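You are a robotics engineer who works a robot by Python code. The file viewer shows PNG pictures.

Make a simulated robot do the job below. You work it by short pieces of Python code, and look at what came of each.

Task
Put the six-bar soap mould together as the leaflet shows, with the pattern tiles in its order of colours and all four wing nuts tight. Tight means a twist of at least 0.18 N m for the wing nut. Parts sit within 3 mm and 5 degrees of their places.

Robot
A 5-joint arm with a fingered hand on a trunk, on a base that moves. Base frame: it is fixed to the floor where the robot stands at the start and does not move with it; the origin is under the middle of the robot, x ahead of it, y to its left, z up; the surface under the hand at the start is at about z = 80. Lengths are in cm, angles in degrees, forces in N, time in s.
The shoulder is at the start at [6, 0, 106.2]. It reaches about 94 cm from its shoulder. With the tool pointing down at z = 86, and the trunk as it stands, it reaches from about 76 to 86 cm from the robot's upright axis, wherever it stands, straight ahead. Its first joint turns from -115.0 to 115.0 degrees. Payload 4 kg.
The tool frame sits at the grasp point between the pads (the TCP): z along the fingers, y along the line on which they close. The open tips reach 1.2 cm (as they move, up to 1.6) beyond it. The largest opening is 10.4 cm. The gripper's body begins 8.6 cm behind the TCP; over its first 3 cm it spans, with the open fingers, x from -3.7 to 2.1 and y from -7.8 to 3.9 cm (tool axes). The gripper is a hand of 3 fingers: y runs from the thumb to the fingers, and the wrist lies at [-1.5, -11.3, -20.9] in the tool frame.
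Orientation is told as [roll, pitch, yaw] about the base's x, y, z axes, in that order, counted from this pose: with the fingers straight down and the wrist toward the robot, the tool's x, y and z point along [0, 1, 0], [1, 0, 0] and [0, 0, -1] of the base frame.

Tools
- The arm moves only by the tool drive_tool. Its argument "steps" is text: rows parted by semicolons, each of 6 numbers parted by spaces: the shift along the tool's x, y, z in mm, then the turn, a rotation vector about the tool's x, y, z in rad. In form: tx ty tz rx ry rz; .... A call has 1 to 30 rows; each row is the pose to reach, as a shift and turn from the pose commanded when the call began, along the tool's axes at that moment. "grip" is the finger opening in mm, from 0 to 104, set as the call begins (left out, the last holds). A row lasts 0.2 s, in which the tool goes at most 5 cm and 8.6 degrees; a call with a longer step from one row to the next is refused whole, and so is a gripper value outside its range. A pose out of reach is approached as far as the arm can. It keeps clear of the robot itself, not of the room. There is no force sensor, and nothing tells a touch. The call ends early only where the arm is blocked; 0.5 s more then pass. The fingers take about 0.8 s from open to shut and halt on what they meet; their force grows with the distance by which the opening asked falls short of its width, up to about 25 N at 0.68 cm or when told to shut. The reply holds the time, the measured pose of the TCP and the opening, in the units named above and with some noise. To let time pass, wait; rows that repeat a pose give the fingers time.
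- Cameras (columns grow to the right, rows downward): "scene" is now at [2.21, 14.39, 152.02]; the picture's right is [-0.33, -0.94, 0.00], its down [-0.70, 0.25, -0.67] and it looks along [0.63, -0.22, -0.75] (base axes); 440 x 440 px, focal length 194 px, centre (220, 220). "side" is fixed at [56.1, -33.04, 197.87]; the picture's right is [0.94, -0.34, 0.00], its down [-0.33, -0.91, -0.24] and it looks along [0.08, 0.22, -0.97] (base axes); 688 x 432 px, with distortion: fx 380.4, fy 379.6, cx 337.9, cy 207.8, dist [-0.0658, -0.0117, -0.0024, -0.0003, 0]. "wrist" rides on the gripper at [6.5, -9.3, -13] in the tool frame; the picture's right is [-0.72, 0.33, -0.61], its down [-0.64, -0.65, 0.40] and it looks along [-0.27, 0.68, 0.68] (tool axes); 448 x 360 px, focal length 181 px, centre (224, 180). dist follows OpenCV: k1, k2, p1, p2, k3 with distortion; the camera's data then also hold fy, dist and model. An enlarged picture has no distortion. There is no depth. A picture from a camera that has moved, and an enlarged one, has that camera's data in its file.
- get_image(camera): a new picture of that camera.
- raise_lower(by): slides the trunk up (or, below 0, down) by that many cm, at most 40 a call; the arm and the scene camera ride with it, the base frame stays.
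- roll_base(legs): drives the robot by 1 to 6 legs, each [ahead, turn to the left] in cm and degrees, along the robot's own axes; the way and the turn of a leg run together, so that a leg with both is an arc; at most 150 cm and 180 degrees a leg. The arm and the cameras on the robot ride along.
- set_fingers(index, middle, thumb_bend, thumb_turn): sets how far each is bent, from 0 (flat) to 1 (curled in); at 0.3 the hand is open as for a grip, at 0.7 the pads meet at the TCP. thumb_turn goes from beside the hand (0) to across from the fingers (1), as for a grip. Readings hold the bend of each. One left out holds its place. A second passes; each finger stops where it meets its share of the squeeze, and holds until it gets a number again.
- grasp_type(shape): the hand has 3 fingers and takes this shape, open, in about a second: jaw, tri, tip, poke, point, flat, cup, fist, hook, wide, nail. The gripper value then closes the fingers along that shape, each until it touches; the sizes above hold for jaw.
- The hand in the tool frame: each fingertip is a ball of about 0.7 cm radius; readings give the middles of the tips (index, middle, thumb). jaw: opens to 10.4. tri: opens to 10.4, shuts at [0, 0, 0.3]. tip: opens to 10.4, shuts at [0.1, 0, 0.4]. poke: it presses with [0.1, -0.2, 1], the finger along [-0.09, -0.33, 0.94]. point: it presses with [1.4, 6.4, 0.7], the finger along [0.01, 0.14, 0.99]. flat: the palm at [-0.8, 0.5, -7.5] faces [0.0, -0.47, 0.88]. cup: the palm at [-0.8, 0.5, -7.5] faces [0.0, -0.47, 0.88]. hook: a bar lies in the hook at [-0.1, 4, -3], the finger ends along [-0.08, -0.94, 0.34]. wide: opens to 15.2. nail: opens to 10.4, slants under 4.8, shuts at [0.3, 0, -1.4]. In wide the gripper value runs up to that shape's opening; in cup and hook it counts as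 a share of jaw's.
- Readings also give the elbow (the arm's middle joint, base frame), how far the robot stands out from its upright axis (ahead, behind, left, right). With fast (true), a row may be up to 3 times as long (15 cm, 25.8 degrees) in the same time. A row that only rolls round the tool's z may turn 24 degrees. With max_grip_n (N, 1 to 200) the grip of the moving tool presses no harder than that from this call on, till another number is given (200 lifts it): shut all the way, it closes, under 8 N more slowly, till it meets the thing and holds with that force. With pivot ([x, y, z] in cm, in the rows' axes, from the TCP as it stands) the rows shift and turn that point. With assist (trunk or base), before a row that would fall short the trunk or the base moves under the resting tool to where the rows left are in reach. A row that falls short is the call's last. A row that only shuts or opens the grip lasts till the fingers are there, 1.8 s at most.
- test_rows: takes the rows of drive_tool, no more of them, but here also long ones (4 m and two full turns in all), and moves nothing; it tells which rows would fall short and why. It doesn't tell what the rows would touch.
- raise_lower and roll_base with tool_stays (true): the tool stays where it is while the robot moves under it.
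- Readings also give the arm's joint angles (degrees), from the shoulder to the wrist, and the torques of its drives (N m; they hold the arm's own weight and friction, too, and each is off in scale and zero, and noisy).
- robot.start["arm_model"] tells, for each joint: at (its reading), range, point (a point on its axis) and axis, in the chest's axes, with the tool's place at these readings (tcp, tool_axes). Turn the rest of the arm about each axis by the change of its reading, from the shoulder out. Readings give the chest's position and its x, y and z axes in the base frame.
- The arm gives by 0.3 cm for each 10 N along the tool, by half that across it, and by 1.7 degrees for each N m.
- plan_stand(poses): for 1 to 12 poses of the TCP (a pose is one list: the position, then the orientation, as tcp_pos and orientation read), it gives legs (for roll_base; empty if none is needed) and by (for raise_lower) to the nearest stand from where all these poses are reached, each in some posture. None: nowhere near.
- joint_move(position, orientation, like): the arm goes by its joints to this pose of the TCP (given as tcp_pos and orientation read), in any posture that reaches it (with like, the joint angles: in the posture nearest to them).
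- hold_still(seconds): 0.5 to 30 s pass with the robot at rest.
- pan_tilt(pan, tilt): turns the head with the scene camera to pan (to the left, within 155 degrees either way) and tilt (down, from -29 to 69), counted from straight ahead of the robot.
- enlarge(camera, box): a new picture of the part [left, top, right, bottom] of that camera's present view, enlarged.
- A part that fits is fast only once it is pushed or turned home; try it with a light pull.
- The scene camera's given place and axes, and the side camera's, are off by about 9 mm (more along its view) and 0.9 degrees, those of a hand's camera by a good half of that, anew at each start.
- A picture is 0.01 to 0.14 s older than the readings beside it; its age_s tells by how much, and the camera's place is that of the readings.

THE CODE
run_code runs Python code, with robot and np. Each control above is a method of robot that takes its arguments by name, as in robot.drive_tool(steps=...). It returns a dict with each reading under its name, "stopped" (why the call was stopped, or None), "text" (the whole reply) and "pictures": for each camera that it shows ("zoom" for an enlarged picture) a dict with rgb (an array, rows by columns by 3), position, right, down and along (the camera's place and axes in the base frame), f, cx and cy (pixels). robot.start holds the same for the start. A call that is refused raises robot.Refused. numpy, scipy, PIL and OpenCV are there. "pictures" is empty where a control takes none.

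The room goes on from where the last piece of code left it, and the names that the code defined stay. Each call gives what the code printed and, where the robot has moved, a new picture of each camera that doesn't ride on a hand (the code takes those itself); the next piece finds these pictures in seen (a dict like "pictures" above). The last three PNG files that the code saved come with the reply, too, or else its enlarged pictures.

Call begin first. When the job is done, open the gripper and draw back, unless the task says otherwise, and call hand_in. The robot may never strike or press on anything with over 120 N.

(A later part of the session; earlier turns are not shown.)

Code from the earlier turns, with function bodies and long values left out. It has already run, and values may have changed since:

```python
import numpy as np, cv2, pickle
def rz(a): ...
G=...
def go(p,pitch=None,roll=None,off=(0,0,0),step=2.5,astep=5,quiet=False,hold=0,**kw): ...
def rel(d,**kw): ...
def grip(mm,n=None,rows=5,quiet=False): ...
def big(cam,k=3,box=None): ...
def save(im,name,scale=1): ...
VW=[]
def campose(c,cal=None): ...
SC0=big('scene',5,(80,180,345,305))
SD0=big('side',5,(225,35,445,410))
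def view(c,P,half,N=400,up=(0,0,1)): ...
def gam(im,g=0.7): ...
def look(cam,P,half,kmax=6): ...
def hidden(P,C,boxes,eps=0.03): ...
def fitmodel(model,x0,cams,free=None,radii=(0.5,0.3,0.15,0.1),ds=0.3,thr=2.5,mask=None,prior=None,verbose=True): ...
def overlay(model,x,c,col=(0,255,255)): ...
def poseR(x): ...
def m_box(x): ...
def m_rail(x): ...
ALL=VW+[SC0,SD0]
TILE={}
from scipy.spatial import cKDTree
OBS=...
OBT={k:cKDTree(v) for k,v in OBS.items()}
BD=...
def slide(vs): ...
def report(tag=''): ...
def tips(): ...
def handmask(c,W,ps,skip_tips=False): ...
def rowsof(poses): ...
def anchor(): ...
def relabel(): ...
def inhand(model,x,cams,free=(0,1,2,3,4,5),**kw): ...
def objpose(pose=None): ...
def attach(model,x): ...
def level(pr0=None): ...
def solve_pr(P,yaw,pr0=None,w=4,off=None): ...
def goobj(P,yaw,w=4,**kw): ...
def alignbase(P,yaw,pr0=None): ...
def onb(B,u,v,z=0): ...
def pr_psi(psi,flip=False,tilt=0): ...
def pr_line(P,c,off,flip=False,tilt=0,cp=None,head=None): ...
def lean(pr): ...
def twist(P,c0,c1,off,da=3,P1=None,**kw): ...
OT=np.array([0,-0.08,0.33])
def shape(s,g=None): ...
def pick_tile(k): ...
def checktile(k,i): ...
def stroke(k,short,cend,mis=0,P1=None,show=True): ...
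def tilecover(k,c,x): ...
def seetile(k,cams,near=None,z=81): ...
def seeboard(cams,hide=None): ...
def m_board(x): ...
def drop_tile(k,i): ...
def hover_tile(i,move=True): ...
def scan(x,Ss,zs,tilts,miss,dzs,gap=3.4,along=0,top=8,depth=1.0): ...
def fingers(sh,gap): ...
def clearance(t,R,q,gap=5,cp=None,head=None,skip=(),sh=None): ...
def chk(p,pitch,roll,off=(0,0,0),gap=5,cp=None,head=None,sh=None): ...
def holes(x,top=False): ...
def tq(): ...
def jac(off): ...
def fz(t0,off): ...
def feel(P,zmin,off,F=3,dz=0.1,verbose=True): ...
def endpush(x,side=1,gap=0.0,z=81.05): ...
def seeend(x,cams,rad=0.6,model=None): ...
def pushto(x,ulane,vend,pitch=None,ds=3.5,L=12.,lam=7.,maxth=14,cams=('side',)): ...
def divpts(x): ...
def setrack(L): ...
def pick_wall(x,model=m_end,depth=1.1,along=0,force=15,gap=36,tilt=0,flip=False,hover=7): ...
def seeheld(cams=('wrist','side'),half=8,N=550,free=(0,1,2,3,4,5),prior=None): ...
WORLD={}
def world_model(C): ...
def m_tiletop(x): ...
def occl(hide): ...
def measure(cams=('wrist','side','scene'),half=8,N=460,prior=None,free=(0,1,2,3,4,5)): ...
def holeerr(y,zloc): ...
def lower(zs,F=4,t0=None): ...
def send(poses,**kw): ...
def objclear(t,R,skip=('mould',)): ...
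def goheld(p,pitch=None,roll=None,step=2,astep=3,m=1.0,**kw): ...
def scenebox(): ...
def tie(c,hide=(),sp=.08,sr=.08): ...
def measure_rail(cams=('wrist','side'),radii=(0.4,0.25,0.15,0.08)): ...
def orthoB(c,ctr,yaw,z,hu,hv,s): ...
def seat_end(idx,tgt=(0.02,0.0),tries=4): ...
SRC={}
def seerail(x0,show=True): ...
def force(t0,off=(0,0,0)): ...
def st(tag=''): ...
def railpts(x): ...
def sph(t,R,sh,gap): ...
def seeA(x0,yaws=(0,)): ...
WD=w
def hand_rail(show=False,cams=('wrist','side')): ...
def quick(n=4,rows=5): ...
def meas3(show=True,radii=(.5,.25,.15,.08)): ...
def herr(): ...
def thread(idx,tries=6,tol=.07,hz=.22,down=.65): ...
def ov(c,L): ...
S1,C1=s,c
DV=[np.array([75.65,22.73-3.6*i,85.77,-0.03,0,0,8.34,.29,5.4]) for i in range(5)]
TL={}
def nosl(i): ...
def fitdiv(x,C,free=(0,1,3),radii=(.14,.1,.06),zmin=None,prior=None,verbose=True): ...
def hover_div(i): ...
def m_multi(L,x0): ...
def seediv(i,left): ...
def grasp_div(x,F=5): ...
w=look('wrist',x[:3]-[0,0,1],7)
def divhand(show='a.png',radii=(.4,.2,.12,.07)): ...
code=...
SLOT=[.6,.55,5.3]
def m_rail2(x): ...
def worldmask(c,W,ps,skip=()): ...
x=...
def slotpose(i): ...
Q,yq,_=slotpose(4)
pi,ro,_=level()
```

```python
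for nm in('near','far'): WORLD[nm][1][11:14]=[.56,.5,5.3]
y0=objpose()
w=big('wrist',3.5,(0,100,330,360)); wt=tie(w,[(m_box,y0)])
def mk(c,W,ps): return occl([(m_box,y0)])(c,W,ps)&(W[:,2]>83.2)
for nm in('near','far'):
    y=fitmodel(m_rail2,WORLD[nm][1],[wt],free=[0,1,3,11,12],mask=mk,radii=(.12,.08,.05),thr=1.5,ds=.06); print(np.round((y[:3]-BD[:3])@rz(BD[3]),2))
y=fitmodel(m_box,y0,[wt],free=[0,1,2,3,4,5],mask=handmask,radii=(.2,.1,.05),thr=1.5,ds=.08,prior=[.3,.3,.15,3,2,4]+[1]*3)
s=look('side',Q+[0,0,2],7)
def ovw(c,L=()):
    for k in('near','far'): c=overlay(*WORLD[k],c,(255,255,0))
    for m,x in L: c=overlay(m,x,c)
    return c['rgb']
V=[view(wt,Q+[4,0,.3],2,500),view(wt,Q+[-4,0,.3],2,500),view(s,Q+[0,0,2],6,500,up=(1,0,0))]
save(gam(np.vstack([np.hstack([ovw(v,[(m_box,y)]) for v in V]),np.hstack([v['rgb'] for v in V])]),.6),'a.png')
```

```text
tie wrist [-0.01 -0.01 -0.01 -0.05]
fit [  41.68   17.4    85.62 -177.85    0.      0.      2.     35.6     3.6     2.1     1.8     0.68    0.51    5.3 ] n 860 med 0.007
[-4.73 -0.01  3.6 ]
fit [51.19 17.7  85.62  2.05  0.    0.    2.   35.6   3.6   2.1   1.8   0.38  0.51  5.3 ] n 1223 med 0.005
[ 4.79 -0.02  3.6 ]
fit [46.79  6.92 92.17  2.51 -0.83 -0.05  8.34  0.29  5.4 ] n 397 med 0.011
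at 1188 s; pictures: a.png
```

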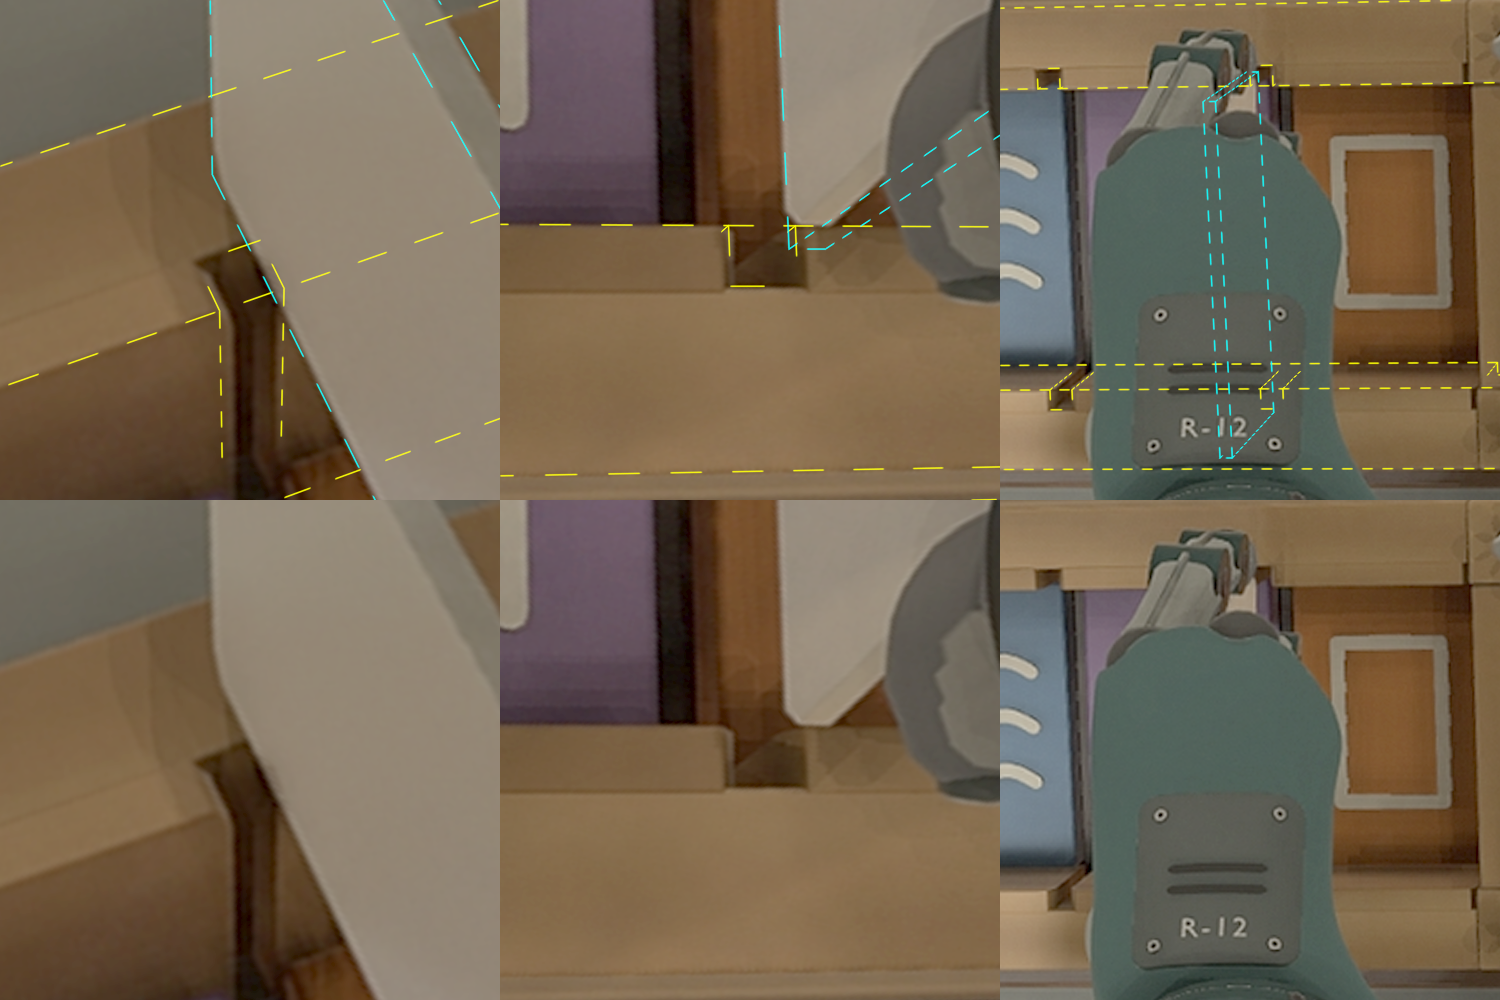

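```python
code='''
def m_rail2(x):
    E,B,R,t=m_rail(x[:11]); E=list(E); a=np.array; sd=.51
    for k in range(-2,3):
        for s in(-1,1):
            y=k*5.3+s*.34; y2=k*5.3+s*.19; E+=[(a([-1,y,0.]),a([-1+sd,y,0.])),(a([-1,y2,-.4]),a([-1,y2,-2.7]))]
        E.append((a([-1+sd,k*5.3-.3,0.]),a([-1+sd,k*5.3+.3,0.])))
    return E,B,R,t
def measdiv(i,show='a.png',radii=(.25,.12,.06)):
    y0=objpose(); Q,yq,_=slotpose(i)
    wt=tie(big('wrist',2.6,(20,105,330,360)),[(m_box,y0)])
    y=fitmodel(m_box,y0,[wt],free=[0,1,2,3,4,5],mask=lambda c,W,ps:worldmask(c,W,ps)&((W[:,2]>85.7)|(abs(((W-Q)@rz(yq))[:,0])<3.6)),radii=radii,thr=1.5,ds=.1,prior=[.3,.3,.15,3,2,3]+[1]*3)
    attach(m_box,y); R=poseR(y); b=[(y[:3]+R@np.array([s*4.17,0,-5.4])-Q)@rz(yq)-[s*4.17,0,0] for s in(1,-1)]
    print('  bottom far,near',np.round(b,2).tolist(),'gap',G.r['finger_gap'],'inhand',np.round(G.obj[0],2))
    if show:
        v=view(wt,y[:3]-[0,0,2.5],7,700); save(gam(np.hstack([overlay(m_box,y,v)['rgb']])),show)
    return y,np.array(b)
def godiv(i,zb,**kw):
    """bottom middle of the held divider to zb over the wall top"""
    Q,yq,_=slotpose(i); pi,ro,e=solve_pr(Q+[0,0,zb+5.4],yq,w=1.5); off=G.obj[0]+G.obj[1]@np.array([0,0,-5.4])
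    go(Q+[0,0,zb],pi,ro,off,quiet=True,**kw); return e
'''
open('lib35.py','w').write(code); exec(code)
for nm,y_ in(('near',[41.68,17.40,-177.85]),('far',[51.19,17.70,2.03])):
    x=WORLD[nm][1].copy(); x[[0,1,3]]=y_; x[11:14]=[.38,.51,5.3]; WORLD[nm]=(m_rail2,x)
print(slotpose(4))
y,b=measdiv(4,None); relabel()
print(godiv(4,.35,step=.4)); y,b=measdiv(4); report('x')
```

```text
(array([46.82,  6.96, 85.62]), np.float64(1.7735015922792492), np.float64(8.512544317816745))
 tie wrist [-0.02 -0.01 -0.01 -0.07]
fit [46.91  6.9  92.12  2.18 -0.05  0.06  8.34  0.29  5.4 ] n 317 med 0.010
  bottom far,near [[0.1, -0.03, 1.11], [0.1, -0.08, 1.1]] gap 7.93 inhand [ 0.09 -0.15 -0.21]
[0.37 0.07 0.1 ]
 tie wrist [-0.01  0.01 -0.01 -0.01]
fit [46.81  6.96 91.34  1.96 -1.06  0.14  8.34  0.29  5.4 ] n 322 med 0.010
  bottom far,near [[0.09, 0.03, 0.4], [0.09, 0.0, 0.25]] gap 8.07 inhand [ 0.12 -0.23 -0.21]
x tcp [47.03  6.87 91.1 ] q [-99.9  47.7 135.4 -36.5  11.6] az 9.9 gap 8.07 err [ 0.06  0.01 -0.04] rot [-0.  -0.1 -0. ] tq [  0.2 -12.4  -2.   -0.6  -0. ]
at 1189 s; pictures: scene, side, a.png
```

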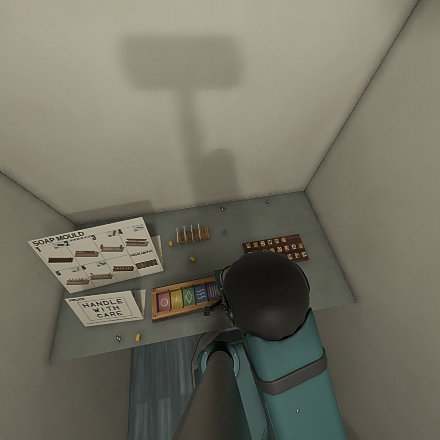

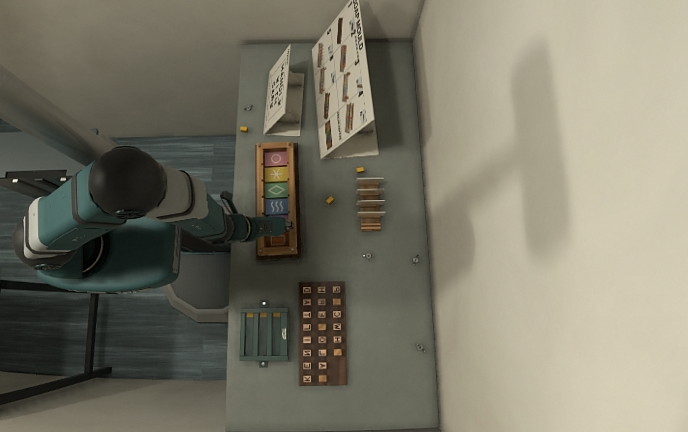

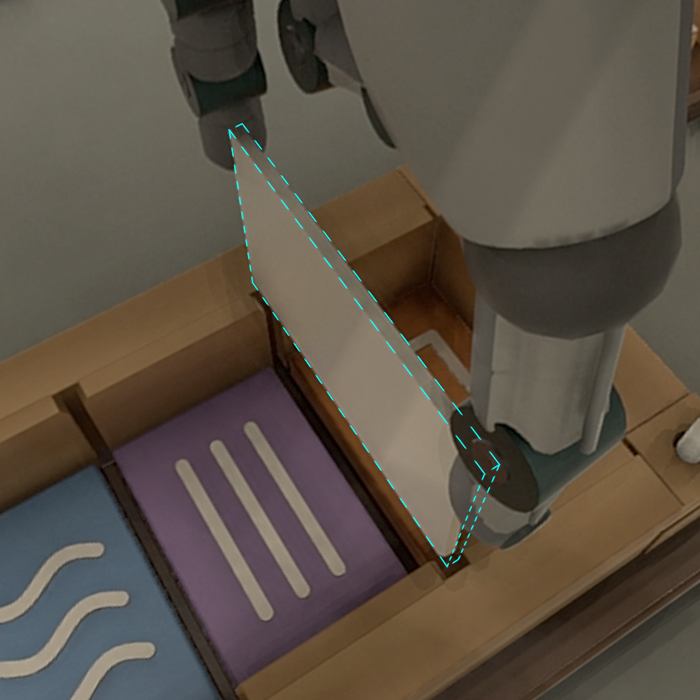

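```python
t0=tq()
godiv(4,0.1,step=.3); y,b=measdiv(4,None)
godiv(4,-.5,step=.2); print(np.round(force(t0,G.obj[0]),1)); y,b=measdiv(4); report('x')
```

```text
tie wrist [ 0.04  0.03  0.02 -0.04]
fit [46.83  7.   91.15  1.75  0.27  0.04  8.34  0.29  5.4 ] n 320 med 0.011
  bottom far,near [[-0.02, 0.05, 0.11], [-0.02, 0.05, 0.15]] gap 8.07 inhand [ 0.17 -0.2  -0.29]
[ 1.1 -0.3 -1.9]
 tie wrist [-0.03  0.03 -0.03  0.04]
fit [46.77  6.96 90.51  1.59  0.59  0.06  8.34  0.29  5.4 ] n 320 med 0.011
  bottom far,near [[-0.11, 0.0, -0.55], [-0.11, 0.03, -0.47]] gap 8.07 inhand [ 0.19 -0.26 -0.28]
x tcp [47.01  6.81 90.19] q [-99.8  49.2 134.2 -35.8  11.7] az 9.8 gap 8.07 err [ 0.01 -0.02 -0.01] rot [ 0.   0.2 -0.1] tq [  0.  -12.5  -1.5  -0.7  -0. ]
at 1191 s; pictures: scene, side, a.png
```

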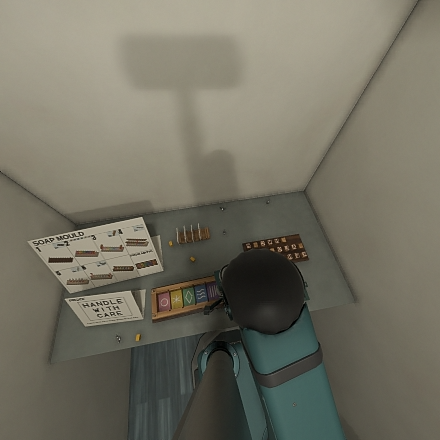

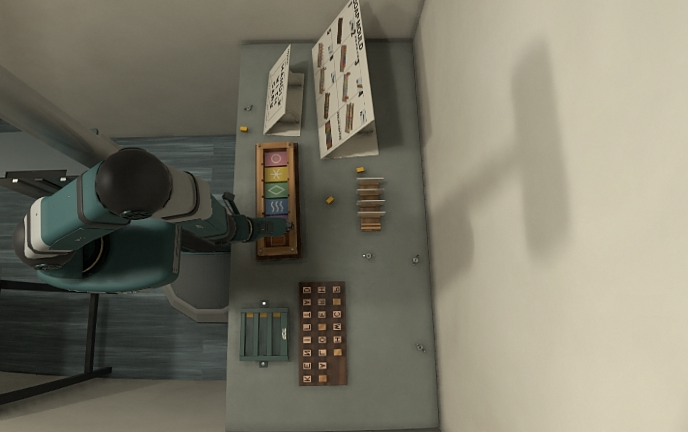

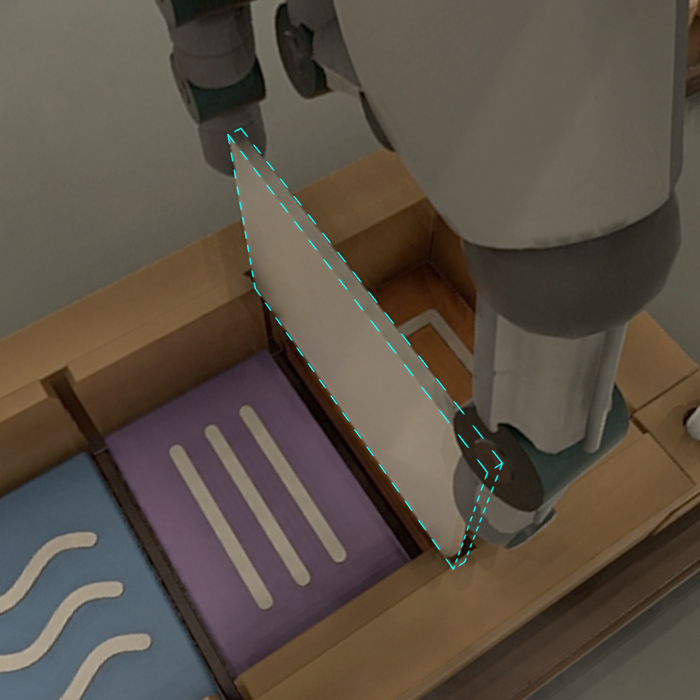

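```python
code='''
def sink(i,t0):
    G.minclear=.05
    for zb in(-1.3,-2.1,-2.7,-3.1,-3.4,-3.6,-3.72):
        z=(G.cmd[0]+G.cmd[1]@(G.obj[0]+G.obj[1]@np.array([0,0,-5.4])))[2]-85.62
        rel([0,0,zb-z],step=.25,quiet=True); f=force(t0,G.obj[0]); print(zb,np.round(f,1),end=' | ')
        if f[2]>4.5: break
    print(); G.minclear=.3
'''
open('lib36.py','w').write(code); exec(code)
godiv(4,-.7,step=.3); t0=tq(); sink(4,t0); y,b=measdiv(4,radii=(.4,.2,.1,.06)); report('x')
```

```text
-1.3 [ 0.2 -0.2 -1.3] | -2.1 [-0.2 -0.3 -1.4] | -2.7 [-0.1  0.  -1.8] | -3.1 [-0.  -0.2 -4.4] | -3.4 [-0.8 -0.1 -1.5] | -3.6 [ 0.1  0.3 -0.4] | Traceback (most recent call last):
  File "code162", line 11, in <module>
    godiv(4,-.7,step=.3); t0=tq(); sink(4,t0); y,b=measdiv(4,radii=(.4,.2,.1,.06)); report('x')
                                   ~~~~^^^^^^
AssertionError: ('too close', 'mould', np.float64(-0.0461345442845823), 1, 1)
at 1196 s; pictures: scene, side
```

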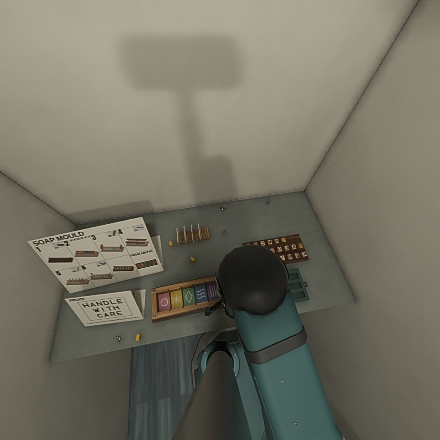

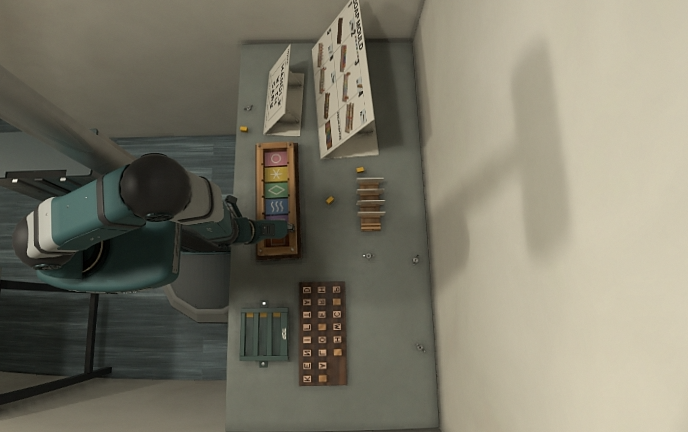

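```python
y,b=measdiv(4,None,radii=(.4,.2,.1,.06)); print(tips())
G.minclear=-.2
grip(100,15,rows=5); rel([0,0,2.5],step=.6); G.minclear=.3
code='''
def seeplaced(i,y0=None,show='a.png'):
    Q,yq,_=slotpose(i); y0=np.r_[Q+[0,0,1.8],yq,0,0,8.34,.29,5.4] if y0 is None else y0
    wt=tie(big('wrist',2.6,(20,105,330,360)),[(m_box,y0)])
    y=fitmodel(m_box,y0,[wt],free=[0,2,4],mask=lambda c,W,ps:worldmask(c,W,ps)&(W[:,2]>85.7),radii=(.4,.2,.1,.06),thr=1.5,ds=.1,prior=[.2,.3,.5,3,2,3]+[1]*3)
    print('top over wall %.2f'%(y[2]-85.62),'du %.2f'%((y[:3]-Q)@rz(yq))[0],'pitch %.1f'%y[4])
    if show: save(gam(overlay(m_box,y,view(wt,y[:3]-[0,0,2],7,700))['rgb']),show)
    return y
'''
open('lib37.py','w').write(code); exec(code)
y=seeplaced(4)
```

```text
tie wrist [ 0.02 -0.    0.    0.1 ]
fit [46.74  7.   87.44  1.66  0.09 45.54  8.34  0.29  5.4 ] n 6 med 0.000
  bottom far,near [[-0.08, 3.89, -1.97], [-0.08, 3.9, -1.95]] gap 8.1 inhand [ 0.19 -0.26 -0.28]
[[51.64  6.85 86.37]
 [47.2   5.28 92.68]
 [42.3   6.82 87.16]]
grip 9.54 [0.33, 0.93, 0.31, 0.97] [[-0.05, 5.69, 0.28], [-0.88, -0.39, -4.79], [0.01, -5.8, 0.14]]
go tcp [47.    6.83 89.5 ] q [-99.8  50.6 133.7 -37.1  11.5] az 9.8 gap 9.54 err [-0.06  0.03 -0.1 ] rot [-0.   0.2 -0. ] tq [  0.1 -12.5  -1.7  -0.6  -0. ]
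 tie wrist [ 0.06 -0.    0.01  0.01]
fit [46.93  6.96 87.02  1.77  0.32  0.    8.34  0.29  5.4 ] n 206 med 0.006
top over wall 1.40 du 0.10 pitch 0.3
at 1200 s; pictures: scene, side, a.png
```

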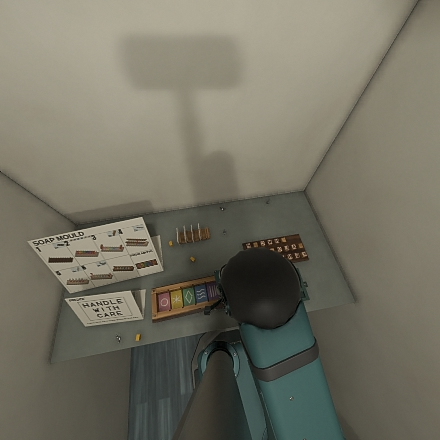

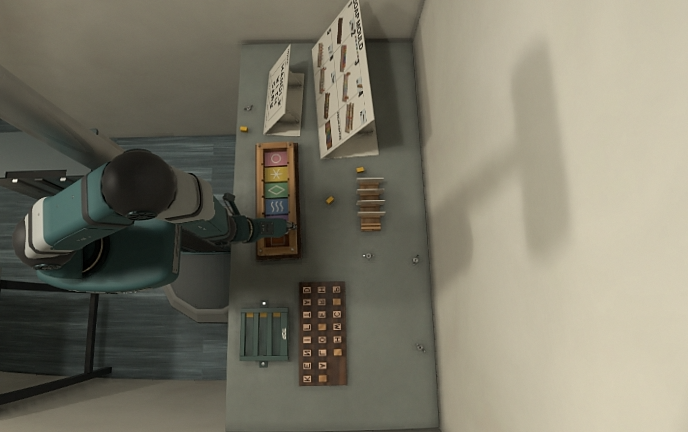

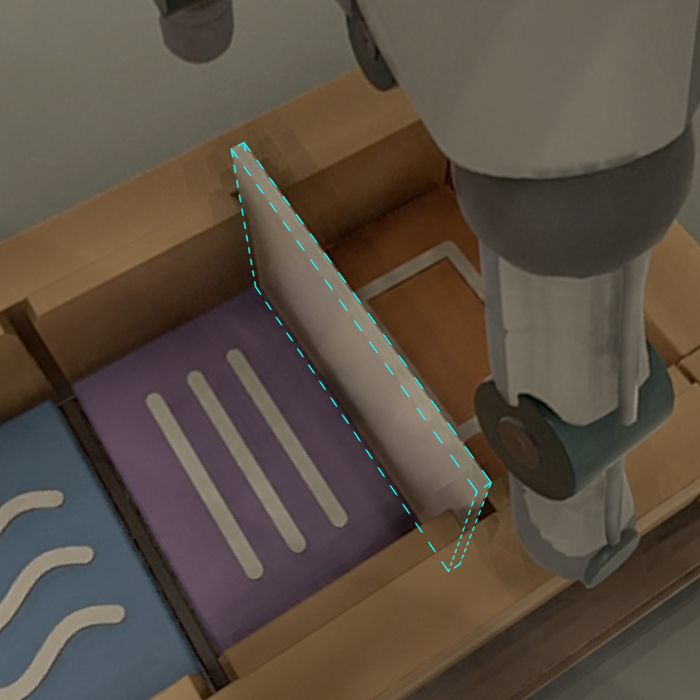

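```python
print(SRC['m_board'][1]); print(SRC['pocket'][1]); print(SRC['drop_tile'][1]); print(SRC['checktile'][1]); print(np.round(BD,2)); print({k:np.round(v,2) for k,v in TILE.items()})
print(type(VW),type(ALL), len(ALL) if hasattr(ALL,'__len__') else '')
L=ALL if isinstance(ALL,list) else list(ALL.values())
print([(c['cam'],c['rgb'].shape,np.round(campose(c)[0],0).tolist()) for c in L])
ims=[view(SD0,onb(BD,0,-9,0),10,(900,500),up=(1,0,0))['rgb'],view(SC0,onb(BD,0,-9,0),10,(900,500),up=(1,0,0))['rgb']]
save(gam(np.hstack(ims),.5),'a.png')
```

```text
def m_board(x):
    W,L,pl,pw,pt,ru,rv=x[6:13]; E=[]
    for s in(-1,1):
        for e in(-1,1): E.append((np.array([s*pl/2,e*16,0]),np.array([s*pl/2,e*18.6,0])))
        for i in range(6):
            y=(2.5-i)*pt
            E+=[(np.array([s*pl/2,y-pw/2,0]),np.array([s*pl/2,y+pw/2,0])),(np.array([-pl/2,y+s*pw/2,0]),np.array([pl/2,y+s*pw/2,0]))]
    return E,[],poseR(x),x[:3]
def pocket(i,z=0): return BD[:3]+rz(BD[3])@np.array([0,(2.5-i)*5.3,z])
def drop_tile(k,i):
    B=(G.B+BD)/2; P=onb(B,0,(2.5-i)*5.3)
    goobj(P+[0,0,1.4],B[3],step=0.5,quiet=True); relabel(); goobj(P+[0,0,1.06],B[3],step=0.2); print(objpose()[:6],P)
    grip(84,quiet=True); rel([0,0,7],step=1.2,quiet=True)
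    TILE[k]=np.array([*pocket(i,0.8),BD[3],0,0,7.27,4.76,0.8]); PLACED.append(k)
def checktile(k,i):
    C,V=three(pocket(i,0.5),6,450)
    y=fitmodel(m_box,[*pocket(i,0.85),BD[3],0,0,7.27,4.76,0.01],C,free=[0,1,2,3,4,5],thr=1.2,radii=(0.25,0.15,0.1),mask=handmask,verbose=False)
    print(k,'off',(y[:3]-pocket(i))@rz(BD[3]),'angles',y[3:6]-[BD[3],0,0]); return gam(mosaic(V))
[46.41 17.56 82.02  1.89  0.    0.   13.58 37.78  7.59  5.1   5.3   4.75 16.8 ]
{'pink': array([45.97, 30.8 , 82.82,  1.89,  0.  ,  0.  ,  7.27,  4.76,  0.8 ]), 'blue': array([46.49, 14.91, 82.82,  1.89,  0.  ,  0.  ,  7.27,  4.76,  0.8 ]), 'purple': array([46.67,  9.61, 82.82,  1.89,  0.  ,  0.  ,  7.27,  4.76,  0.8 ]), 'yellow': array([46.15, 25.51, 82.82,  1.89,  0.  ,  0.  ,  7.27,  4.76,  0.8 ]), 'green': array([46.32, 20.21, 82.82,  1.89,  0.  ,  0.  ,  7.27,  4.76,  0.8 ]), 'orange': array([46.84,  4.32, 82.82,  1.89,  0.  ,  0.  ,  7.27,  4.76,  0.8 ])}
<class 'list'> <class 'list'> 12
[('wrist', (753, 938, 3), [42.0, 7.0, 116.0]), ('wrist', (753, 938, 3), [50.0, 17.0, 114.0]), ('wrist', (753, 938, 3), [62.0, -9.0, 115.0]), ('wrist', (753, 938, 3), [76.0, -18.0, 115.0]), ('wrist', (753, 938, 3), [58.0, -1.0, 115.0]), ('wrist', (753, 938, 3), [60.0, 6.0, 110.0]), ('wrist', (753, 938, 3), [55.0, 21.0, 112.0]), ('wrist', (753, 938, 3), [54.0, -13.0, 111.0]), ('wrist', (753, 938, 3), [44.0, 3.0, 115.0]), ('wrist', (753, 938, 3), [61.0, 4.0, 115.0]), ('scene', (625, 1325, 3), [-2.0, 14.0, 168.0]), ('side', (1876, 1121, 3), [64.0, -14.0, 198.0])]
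at 1200 s; pictures: a.png
```

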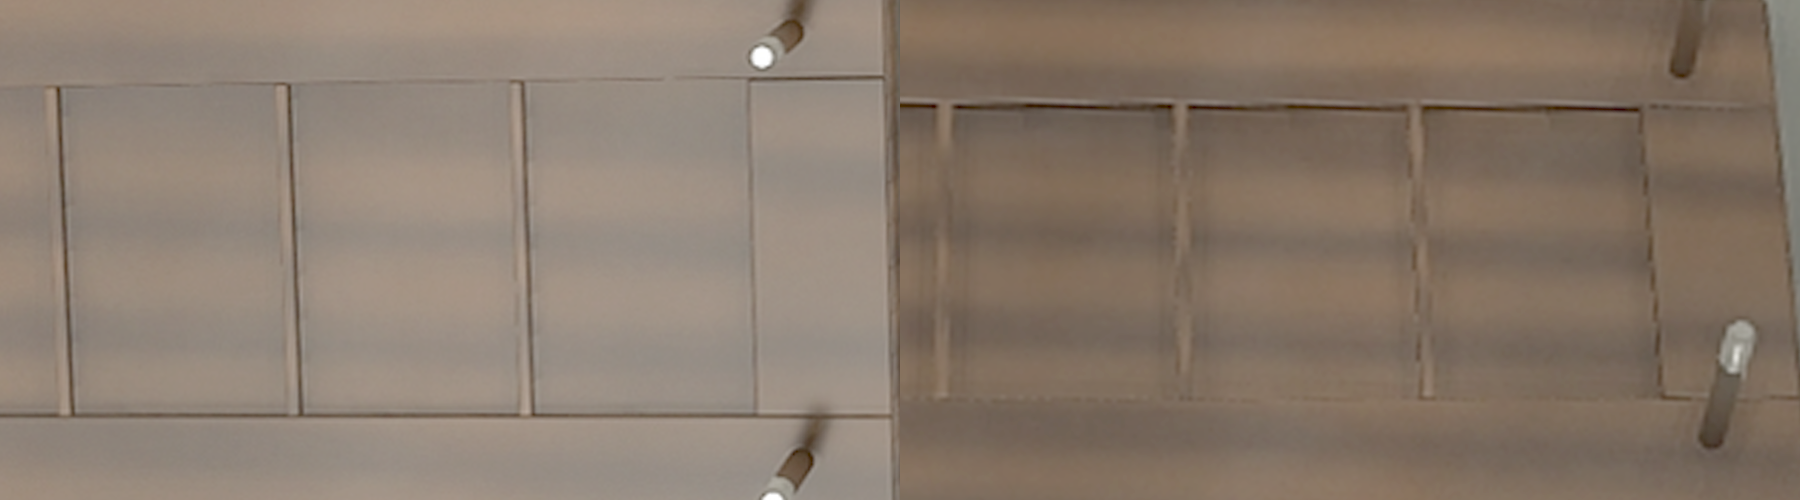

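```python
for H in(4.8,5.1,5.4):
    for i in(0,2,3):
        d=DV[i].copy(); d[8]=H
        def mk(c,W,ps):
            ok=handmask(c,W,ps)&((W[:,2]>82.5)|(abs(W[:,0]-75.65)>3.3))
            for k in range(5):
                if k!=i: _,B,R,t=m_box(DV[k]); ok&=~hidden((W-t)@R,R.T@(ps[0]-t),B)
            return ok
        y=fitmodel(m_box,d,[S1,C1,WD],free=[0,1,2,6,8],mask=mk,radii=(.14,.1,.06),thr=1.5,ds=.05)
d=DV[3].copy(); d[8]=5.0
V=[view(WD,DV[3][:3]+[-4,0,-4.5],2,450),view(S1,DV[3][:3]+[-4,0,-4.5],2,450),view(C1,DV[3][:3]+[-4,0,-4.5],2,450),view(S1,DV[3][:3]+[4,0,-4.5],2,450)]
save(gam(np.vstack([np.hstack([overlay(m_box,d,v)['rgb'] for v in V]),np.hstack([v['rgb'] for v in V])]),.6),'a.png')
```

```text
fit [75.65 22.7  85.91 -0.03  0.    0.    8.32  0.29  4.9 ] n 1891 med 0.009
fit [75.65 15.53 85.78 -0.03  0.    0.    8.33  0.29  4.89] n 1850 med 0.014
fit [75.64 11.93 85.74 -0.03  0.    0.    8.33  0.29  4.89] n 1844 med 0.011
fit [75.65 22.7  85.91 -0.03  0.    0.    8.32  0.29  4.9 ] n 1942 med 0.009
fit [75.65 15.53 85.78 -0.03  0.    0.    8.33  0.29  4.89] n 1899 med 0.014
fit [75.64 11.93 85.74 -0.03  0.    0.    8.33  0.29  4.89] n 1891 med 0.011
fit [75.65 22.7  85.91 -0.03  0.    0.    8.32  0.29  5.45] n 1988 med 0.010
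fit [75.65 15.53 85.78 -0.03  0.    0.    8.33  0.29  4.89] n 1956 med 0.013
fit [75.64 11.93 85.74 -0.03  0.    0.    8.33  0.29  4.89] n 1949 med 0.011
at 1200 s; pictures: a.png
```

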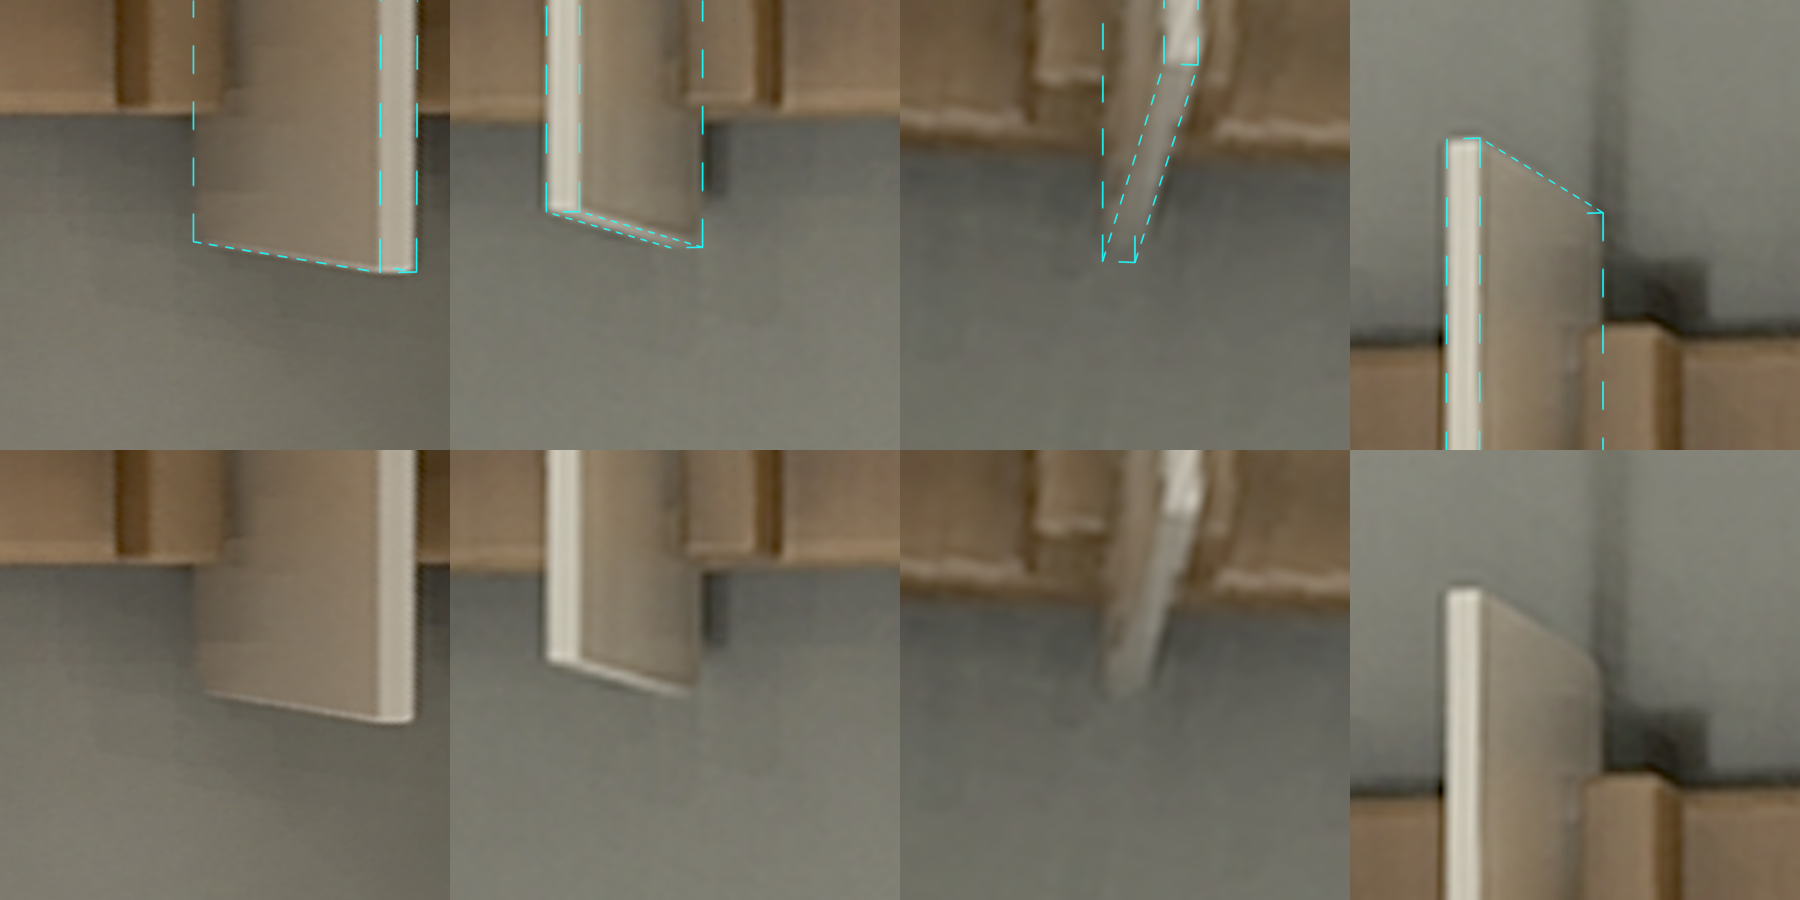

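```python
for d in DV: d[8]=5.0
for f in('lib35.py','lib36.py','lib37.py'):
    s=open(f).read().replace('5.4','5.0').replace('Q+[0,0,1.8]','Q+[0,0,1.4]').replace('for zb in(-1.3,-2.1,-2.7,-3.1,-3.4,-3.6,-3.72)','for zb in(-1.3,-2.1,-2.6,-2.9,-3.15)'); open(f,'w').write(s); exec(s)
code='''
def placed(i,y):
    WORLD['div%d'%i]=(m_box,y); OBS['divs']=np.vstack([divpts(v[1]) for k,v in WORLD.items() if k.startswith('div')]); OBT['divs']=cKDTree(OBS['divs'])
def fetch(i,sv):
    t=G.cmd[0]; go([t[0],t[1],max(t[2],95)],quiet=True,step=1.5); go([58,t[1]-3,97],0,0,quiet=True)
    slide(sv); anchor()
    x=DV[i].copy(); P=x[:3]-[0,0,.65]; pi,ro,psi=pr_line(P,x[3],OT); print('psi %.1f'%psi)
    go(P+[0,0,9],pi,ro,OT,quiet=True); relabel(); go(P+[0,0,2.4],pi,ro,OT,quiet=True,step=1.2)
    x,w=seediv(i,[k for k in range(max(0,i-3),i+1)]); assert np.hypot(*(x-DV[i])[:2])<.45
    setrack(DV[:i]); grasp_div(x); assert 7.6<G.r['finger_gap']<8.6
    rel([0,0,2.5],step=.5,quiet=True); return divhand()
'''
open('lib38.py','w').write(code); exec(code)
y[8]=5.0; placed(4,y)
y=fetch(3,5.5)
```

```text
base [  8.25  11.33 128.1 ] head -90.0 shoulder [  8.26   5.33 128.1 ]
psi -4.1
fit [75.72 11.84 85.76 -0.06  0.    0.    8.34  0.29  5.  ] n 725 med 0.010
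fit [75.72 11.84 85.76 -0.17  0.    0.    8.34  0.29  5.  ] n 190 med 0.007
Traceback (most recent call last):
  File "code166", line 18, in <module>
    y=fetch(3,5.5)
AssertionError: ('too close', 'divs', np.float64(0.2938874820798544), 2, 2)
at 1208 s; pictures: scene, side, 2576_zoom.png, 2577_zoom.png, 2578_zoom.png
```

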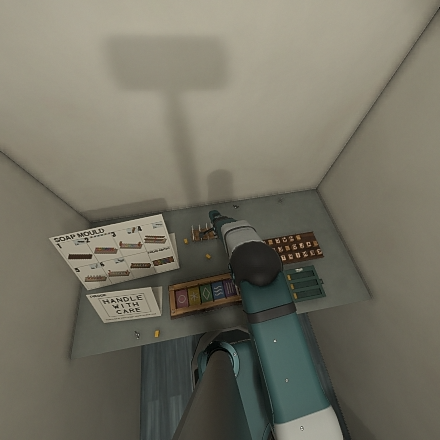

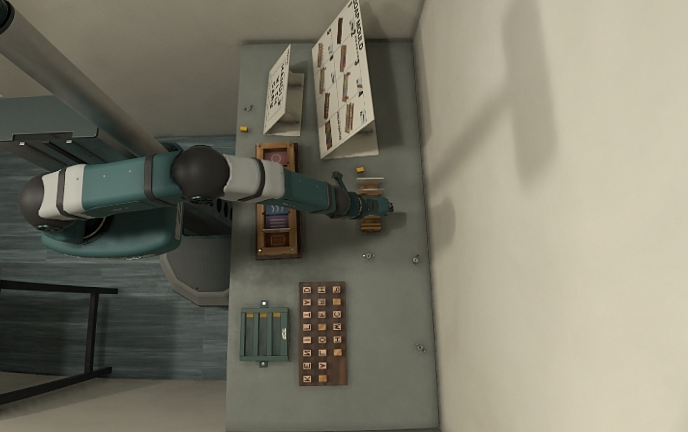

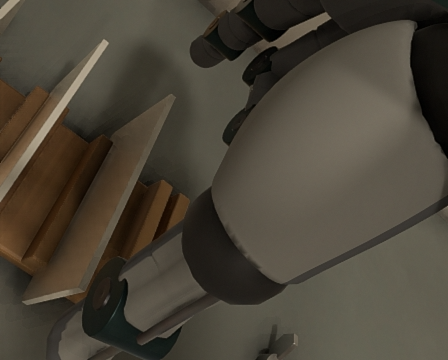

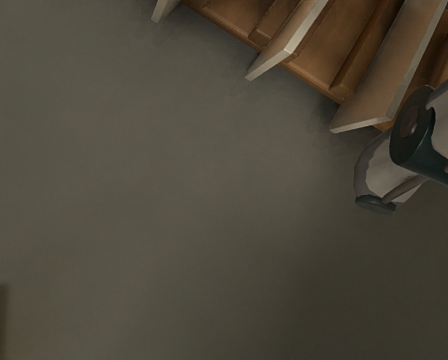

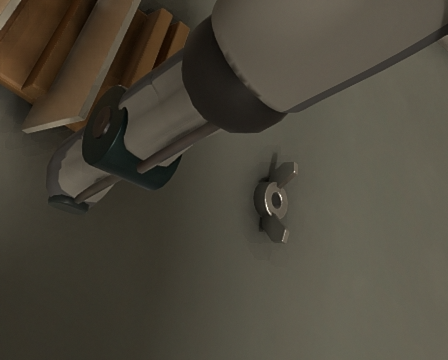

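```python
Q,yq,_=slotpose(4); placed(4,np.r_[Q+[0.05,0,1.4],yq,0,0,8.34,.29,5.0])
x,w=seediv(3,[0,1,2,3]); grasp_div(x); assert 7.6<G.r['finger_gap']<8.6
rel([0,0,2.5],step=.5,quiet=True); y=divhand()
```

```text
fit [75.72 11.84 85.76 -0.06  0.    0.    8.34  0.29  5.  ] n 725 med 0.010
fit [75.72 11.84 85.76 -0.17  0.    0.    8.34  0.29  5.  ] n 190 med 0.007
tips [[5.64, -0.02, -0.58], [-5.66, -0.07, -0.44]]
grip 8.1 [0.4, 1.0, 0.38, 0.99] [[0.01, 4.41, 0.38], [-0.84, -0.17, -5.67], [0.01, -4.92, 0.29]]
tips [[4.48, -0.05, -0.75], [-4.85, -0.05, -0.65]]
fit [75.58 11.76 88.1   0.4   0.04  0.01  8.34  0.29  5.  ] n 259 med 0.008
inhand [ 0.   -0.15 -0.22] level [-0.1  5.  -3.4] gap 8.1 1213.9
at 1214 s; pictures: scene, side, a.png
```

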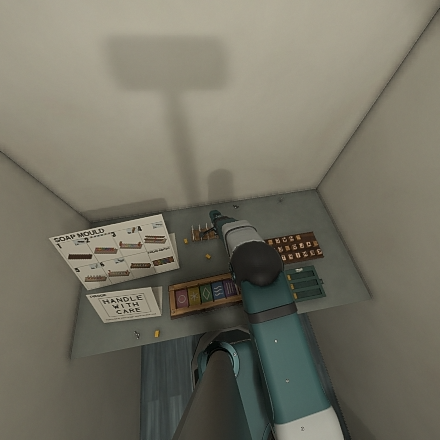

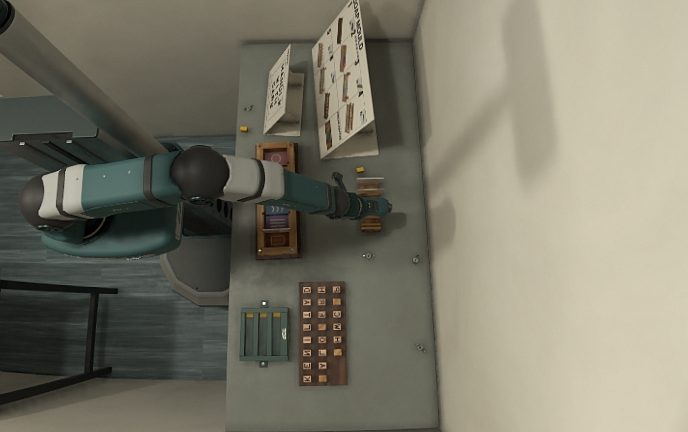

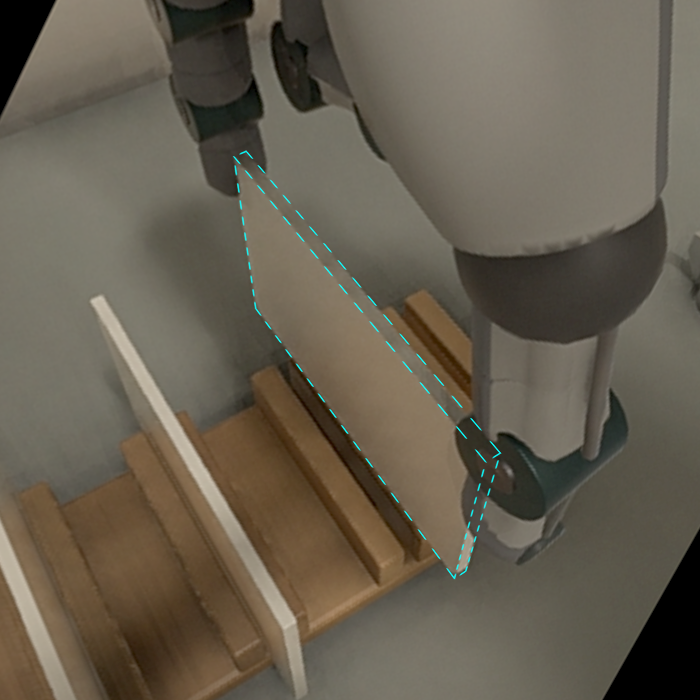

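```python
code='''
def bring(i):
    Q,yq,_=slotpose(i); P=objpose()[:3]
    go([P[0],P[1],94],off=G.obj[0],step=1.5,quiet=True)
    pi,ro,_=level(); go([Q[0]+6,Q[1]+.5*(P[1]-Q[1]),94.5],pi,ro,G.obj[0],quiet=True,step=2)
    divhand(None); pi,ro,e=solve_pr(Q+[0,0,5],yq,w=1.5)
    if abs(e[0])>.5: alignbase(Q+[0,0,5.0],yq)
    godiv(i,2.6); relabel(); godiv(i,1.0,step=.6); measdiv(i,None); relabel()
    print(np.round(godiv(i,.3,step=.4),2)); y,b=measdiv(i)
    for k in range(2):
        if abs(b[:,:2]).max()<.09: break
        relabel(); godiv(i,.25,step=.3); y,b=measdiv(i)
    return b
def insert(i):
    t0=tq(); godiv(i,-.55,step=.2); f=force(t0,G.obj[0]); y,b=measdiv(i); print(np.round(f,1))
    assert b[:,2].max()<-.35 and abs(b[:,1]).max()<.15 and abs(y[4])<2 and abs(y[5])<2.5,'not in'
    t0=tq(); sink(i,t0)
    G.minclear=-.2; grip(100,15,rows=5,quiet=True); rel([0,0,2.5],step=.6,quiet=True); G.minclear=.3
    y=seeplaced(i); placed(i,y); return y
'''
open('lib39.py','w').write(code); exec(code)
b=bring(3)
```

```text
fit [52.24 12.09 94.58  2.82 -1.33 -0.19  8.34  0.29  5.  ] n 262 med 0.008
inhand [ 0.11 -0.46 -0.38] level [ 1.2  5.6 -3.7] gap 8.09 1218.0
level 1.2 5.6 az 5.5
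base [  8.19  12.76 128.05] head -90.0 shoulder [  8.19   6.76 128.05]
 tie wrist [-0.01  0.04 -0.06  0.02]
fit [46.7  12.38 91.56  1.86 -0.07 -0.07  8.34  0.29  5.  ] n 326 med 0.008
  bottom far,near [[0.08, 0.12, 0.95], [0.08, 0.11, 0.94]] gap 8.1 inhand [ 0.14 -0.46 -0.3 ]
[-0.21 -0.02 -0.06]
 tie wrist [-0.01  0.04 -0.01  0.06]
fit [46.61 12.21 90.92  1.92 -0.4  -0.08  8.34  0.29  5.  ] n 314 med 0.007
  bottom far,near [[0.02, -0.04, 0.33], [0.02, -0.06, 0.27]] gap 8.1 inhand [ 0.12 -0.45 -0.32]
at 1222 s; pictures: scene, side, a.png
```

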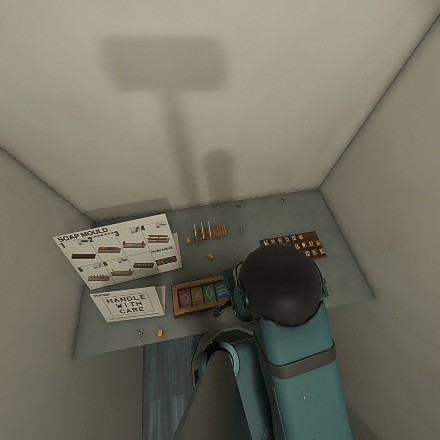

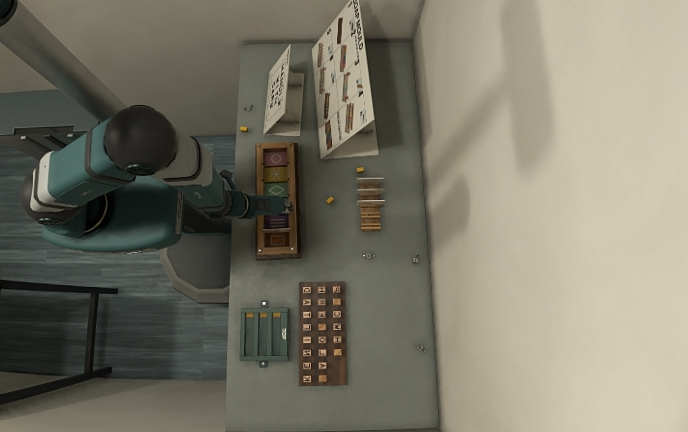

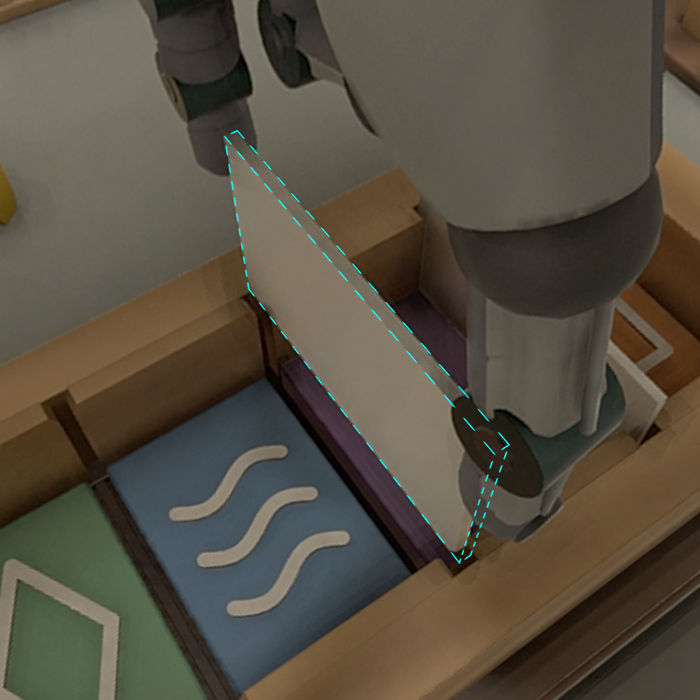

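```python
y=insert(3); import shutil; shutil.copy('a.png','b.png')
assert abs(y[2]-87.02)<.2
y=fetch(2,13)
```

```text
tie wrist [ 0.02  0.05 -0.01  0.07]
fit [46.64 12.19 90.15  2.44  0.88  0.14  8.34  0.29  5.  ] n 315 med 0.009
  bottom far,near [[-0.07, -0.01, -0.53], [-0.06, -0.11, -0.4]] gap 7.81 inhand [ 0.1 -0.4 -0.4]
[ 0.4  1.1 -0.7]
-1.3 [ 0.1 -0.3  0.3] | -2.1 [ 0.1 -0.4 -0.6] | -2.6 [-0.9 -0.3 -0.3] | -2.9 [-0.2 -0.1 -1.2] | -3.15 [-0.2 -0.  -1.8] | 
 tie wrist [-0.03 -0.01 -0.04  0.  ]
fit [46.75 12.25 87.02  1.77 -0.59  0.    8.34  0.29  5.  ] n 207 med 0.007
top over wall 1.40 du 0.12 pitch -0.6
base [  8.19  18.8  128.03] head -90.0 shoulder [  8.19  12.8  128.03]
psi -1.0
fit [75.71 15.52 85.8  -0.05  0.    0.    8.34  0.29  5.  ] n 541 med 0.009
fit [75.72 15.51 85.8  -0.14  0.    0.    8.34  0.29  5.  ] n 186 med 0.005
tips [[5.85, 0.12, -0.45], [-5.57, 0.03, -0.35]]
grip 8.3 [0.39, 0.99, 0.38, 0.99] [[-0.01, 4.65, 0.3], [-0.87, -0.28, -5.56], [0.04, -4.89, 0.25]]
tips [[4.69, 0.1, -0.54], [-4.85, 0.1, -0.49]]
fit [75.5  15.51 88.24  0.65 -1.8   0.32  8.34  0.29  5.  ] n 269 med 0.008
inhand [-0.08 -0.29 -0.23] level [1.8 0.4 0.2] gap 8.3 1246.1
at 1246 s; pictures: scene, side, b.png, a.png
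```

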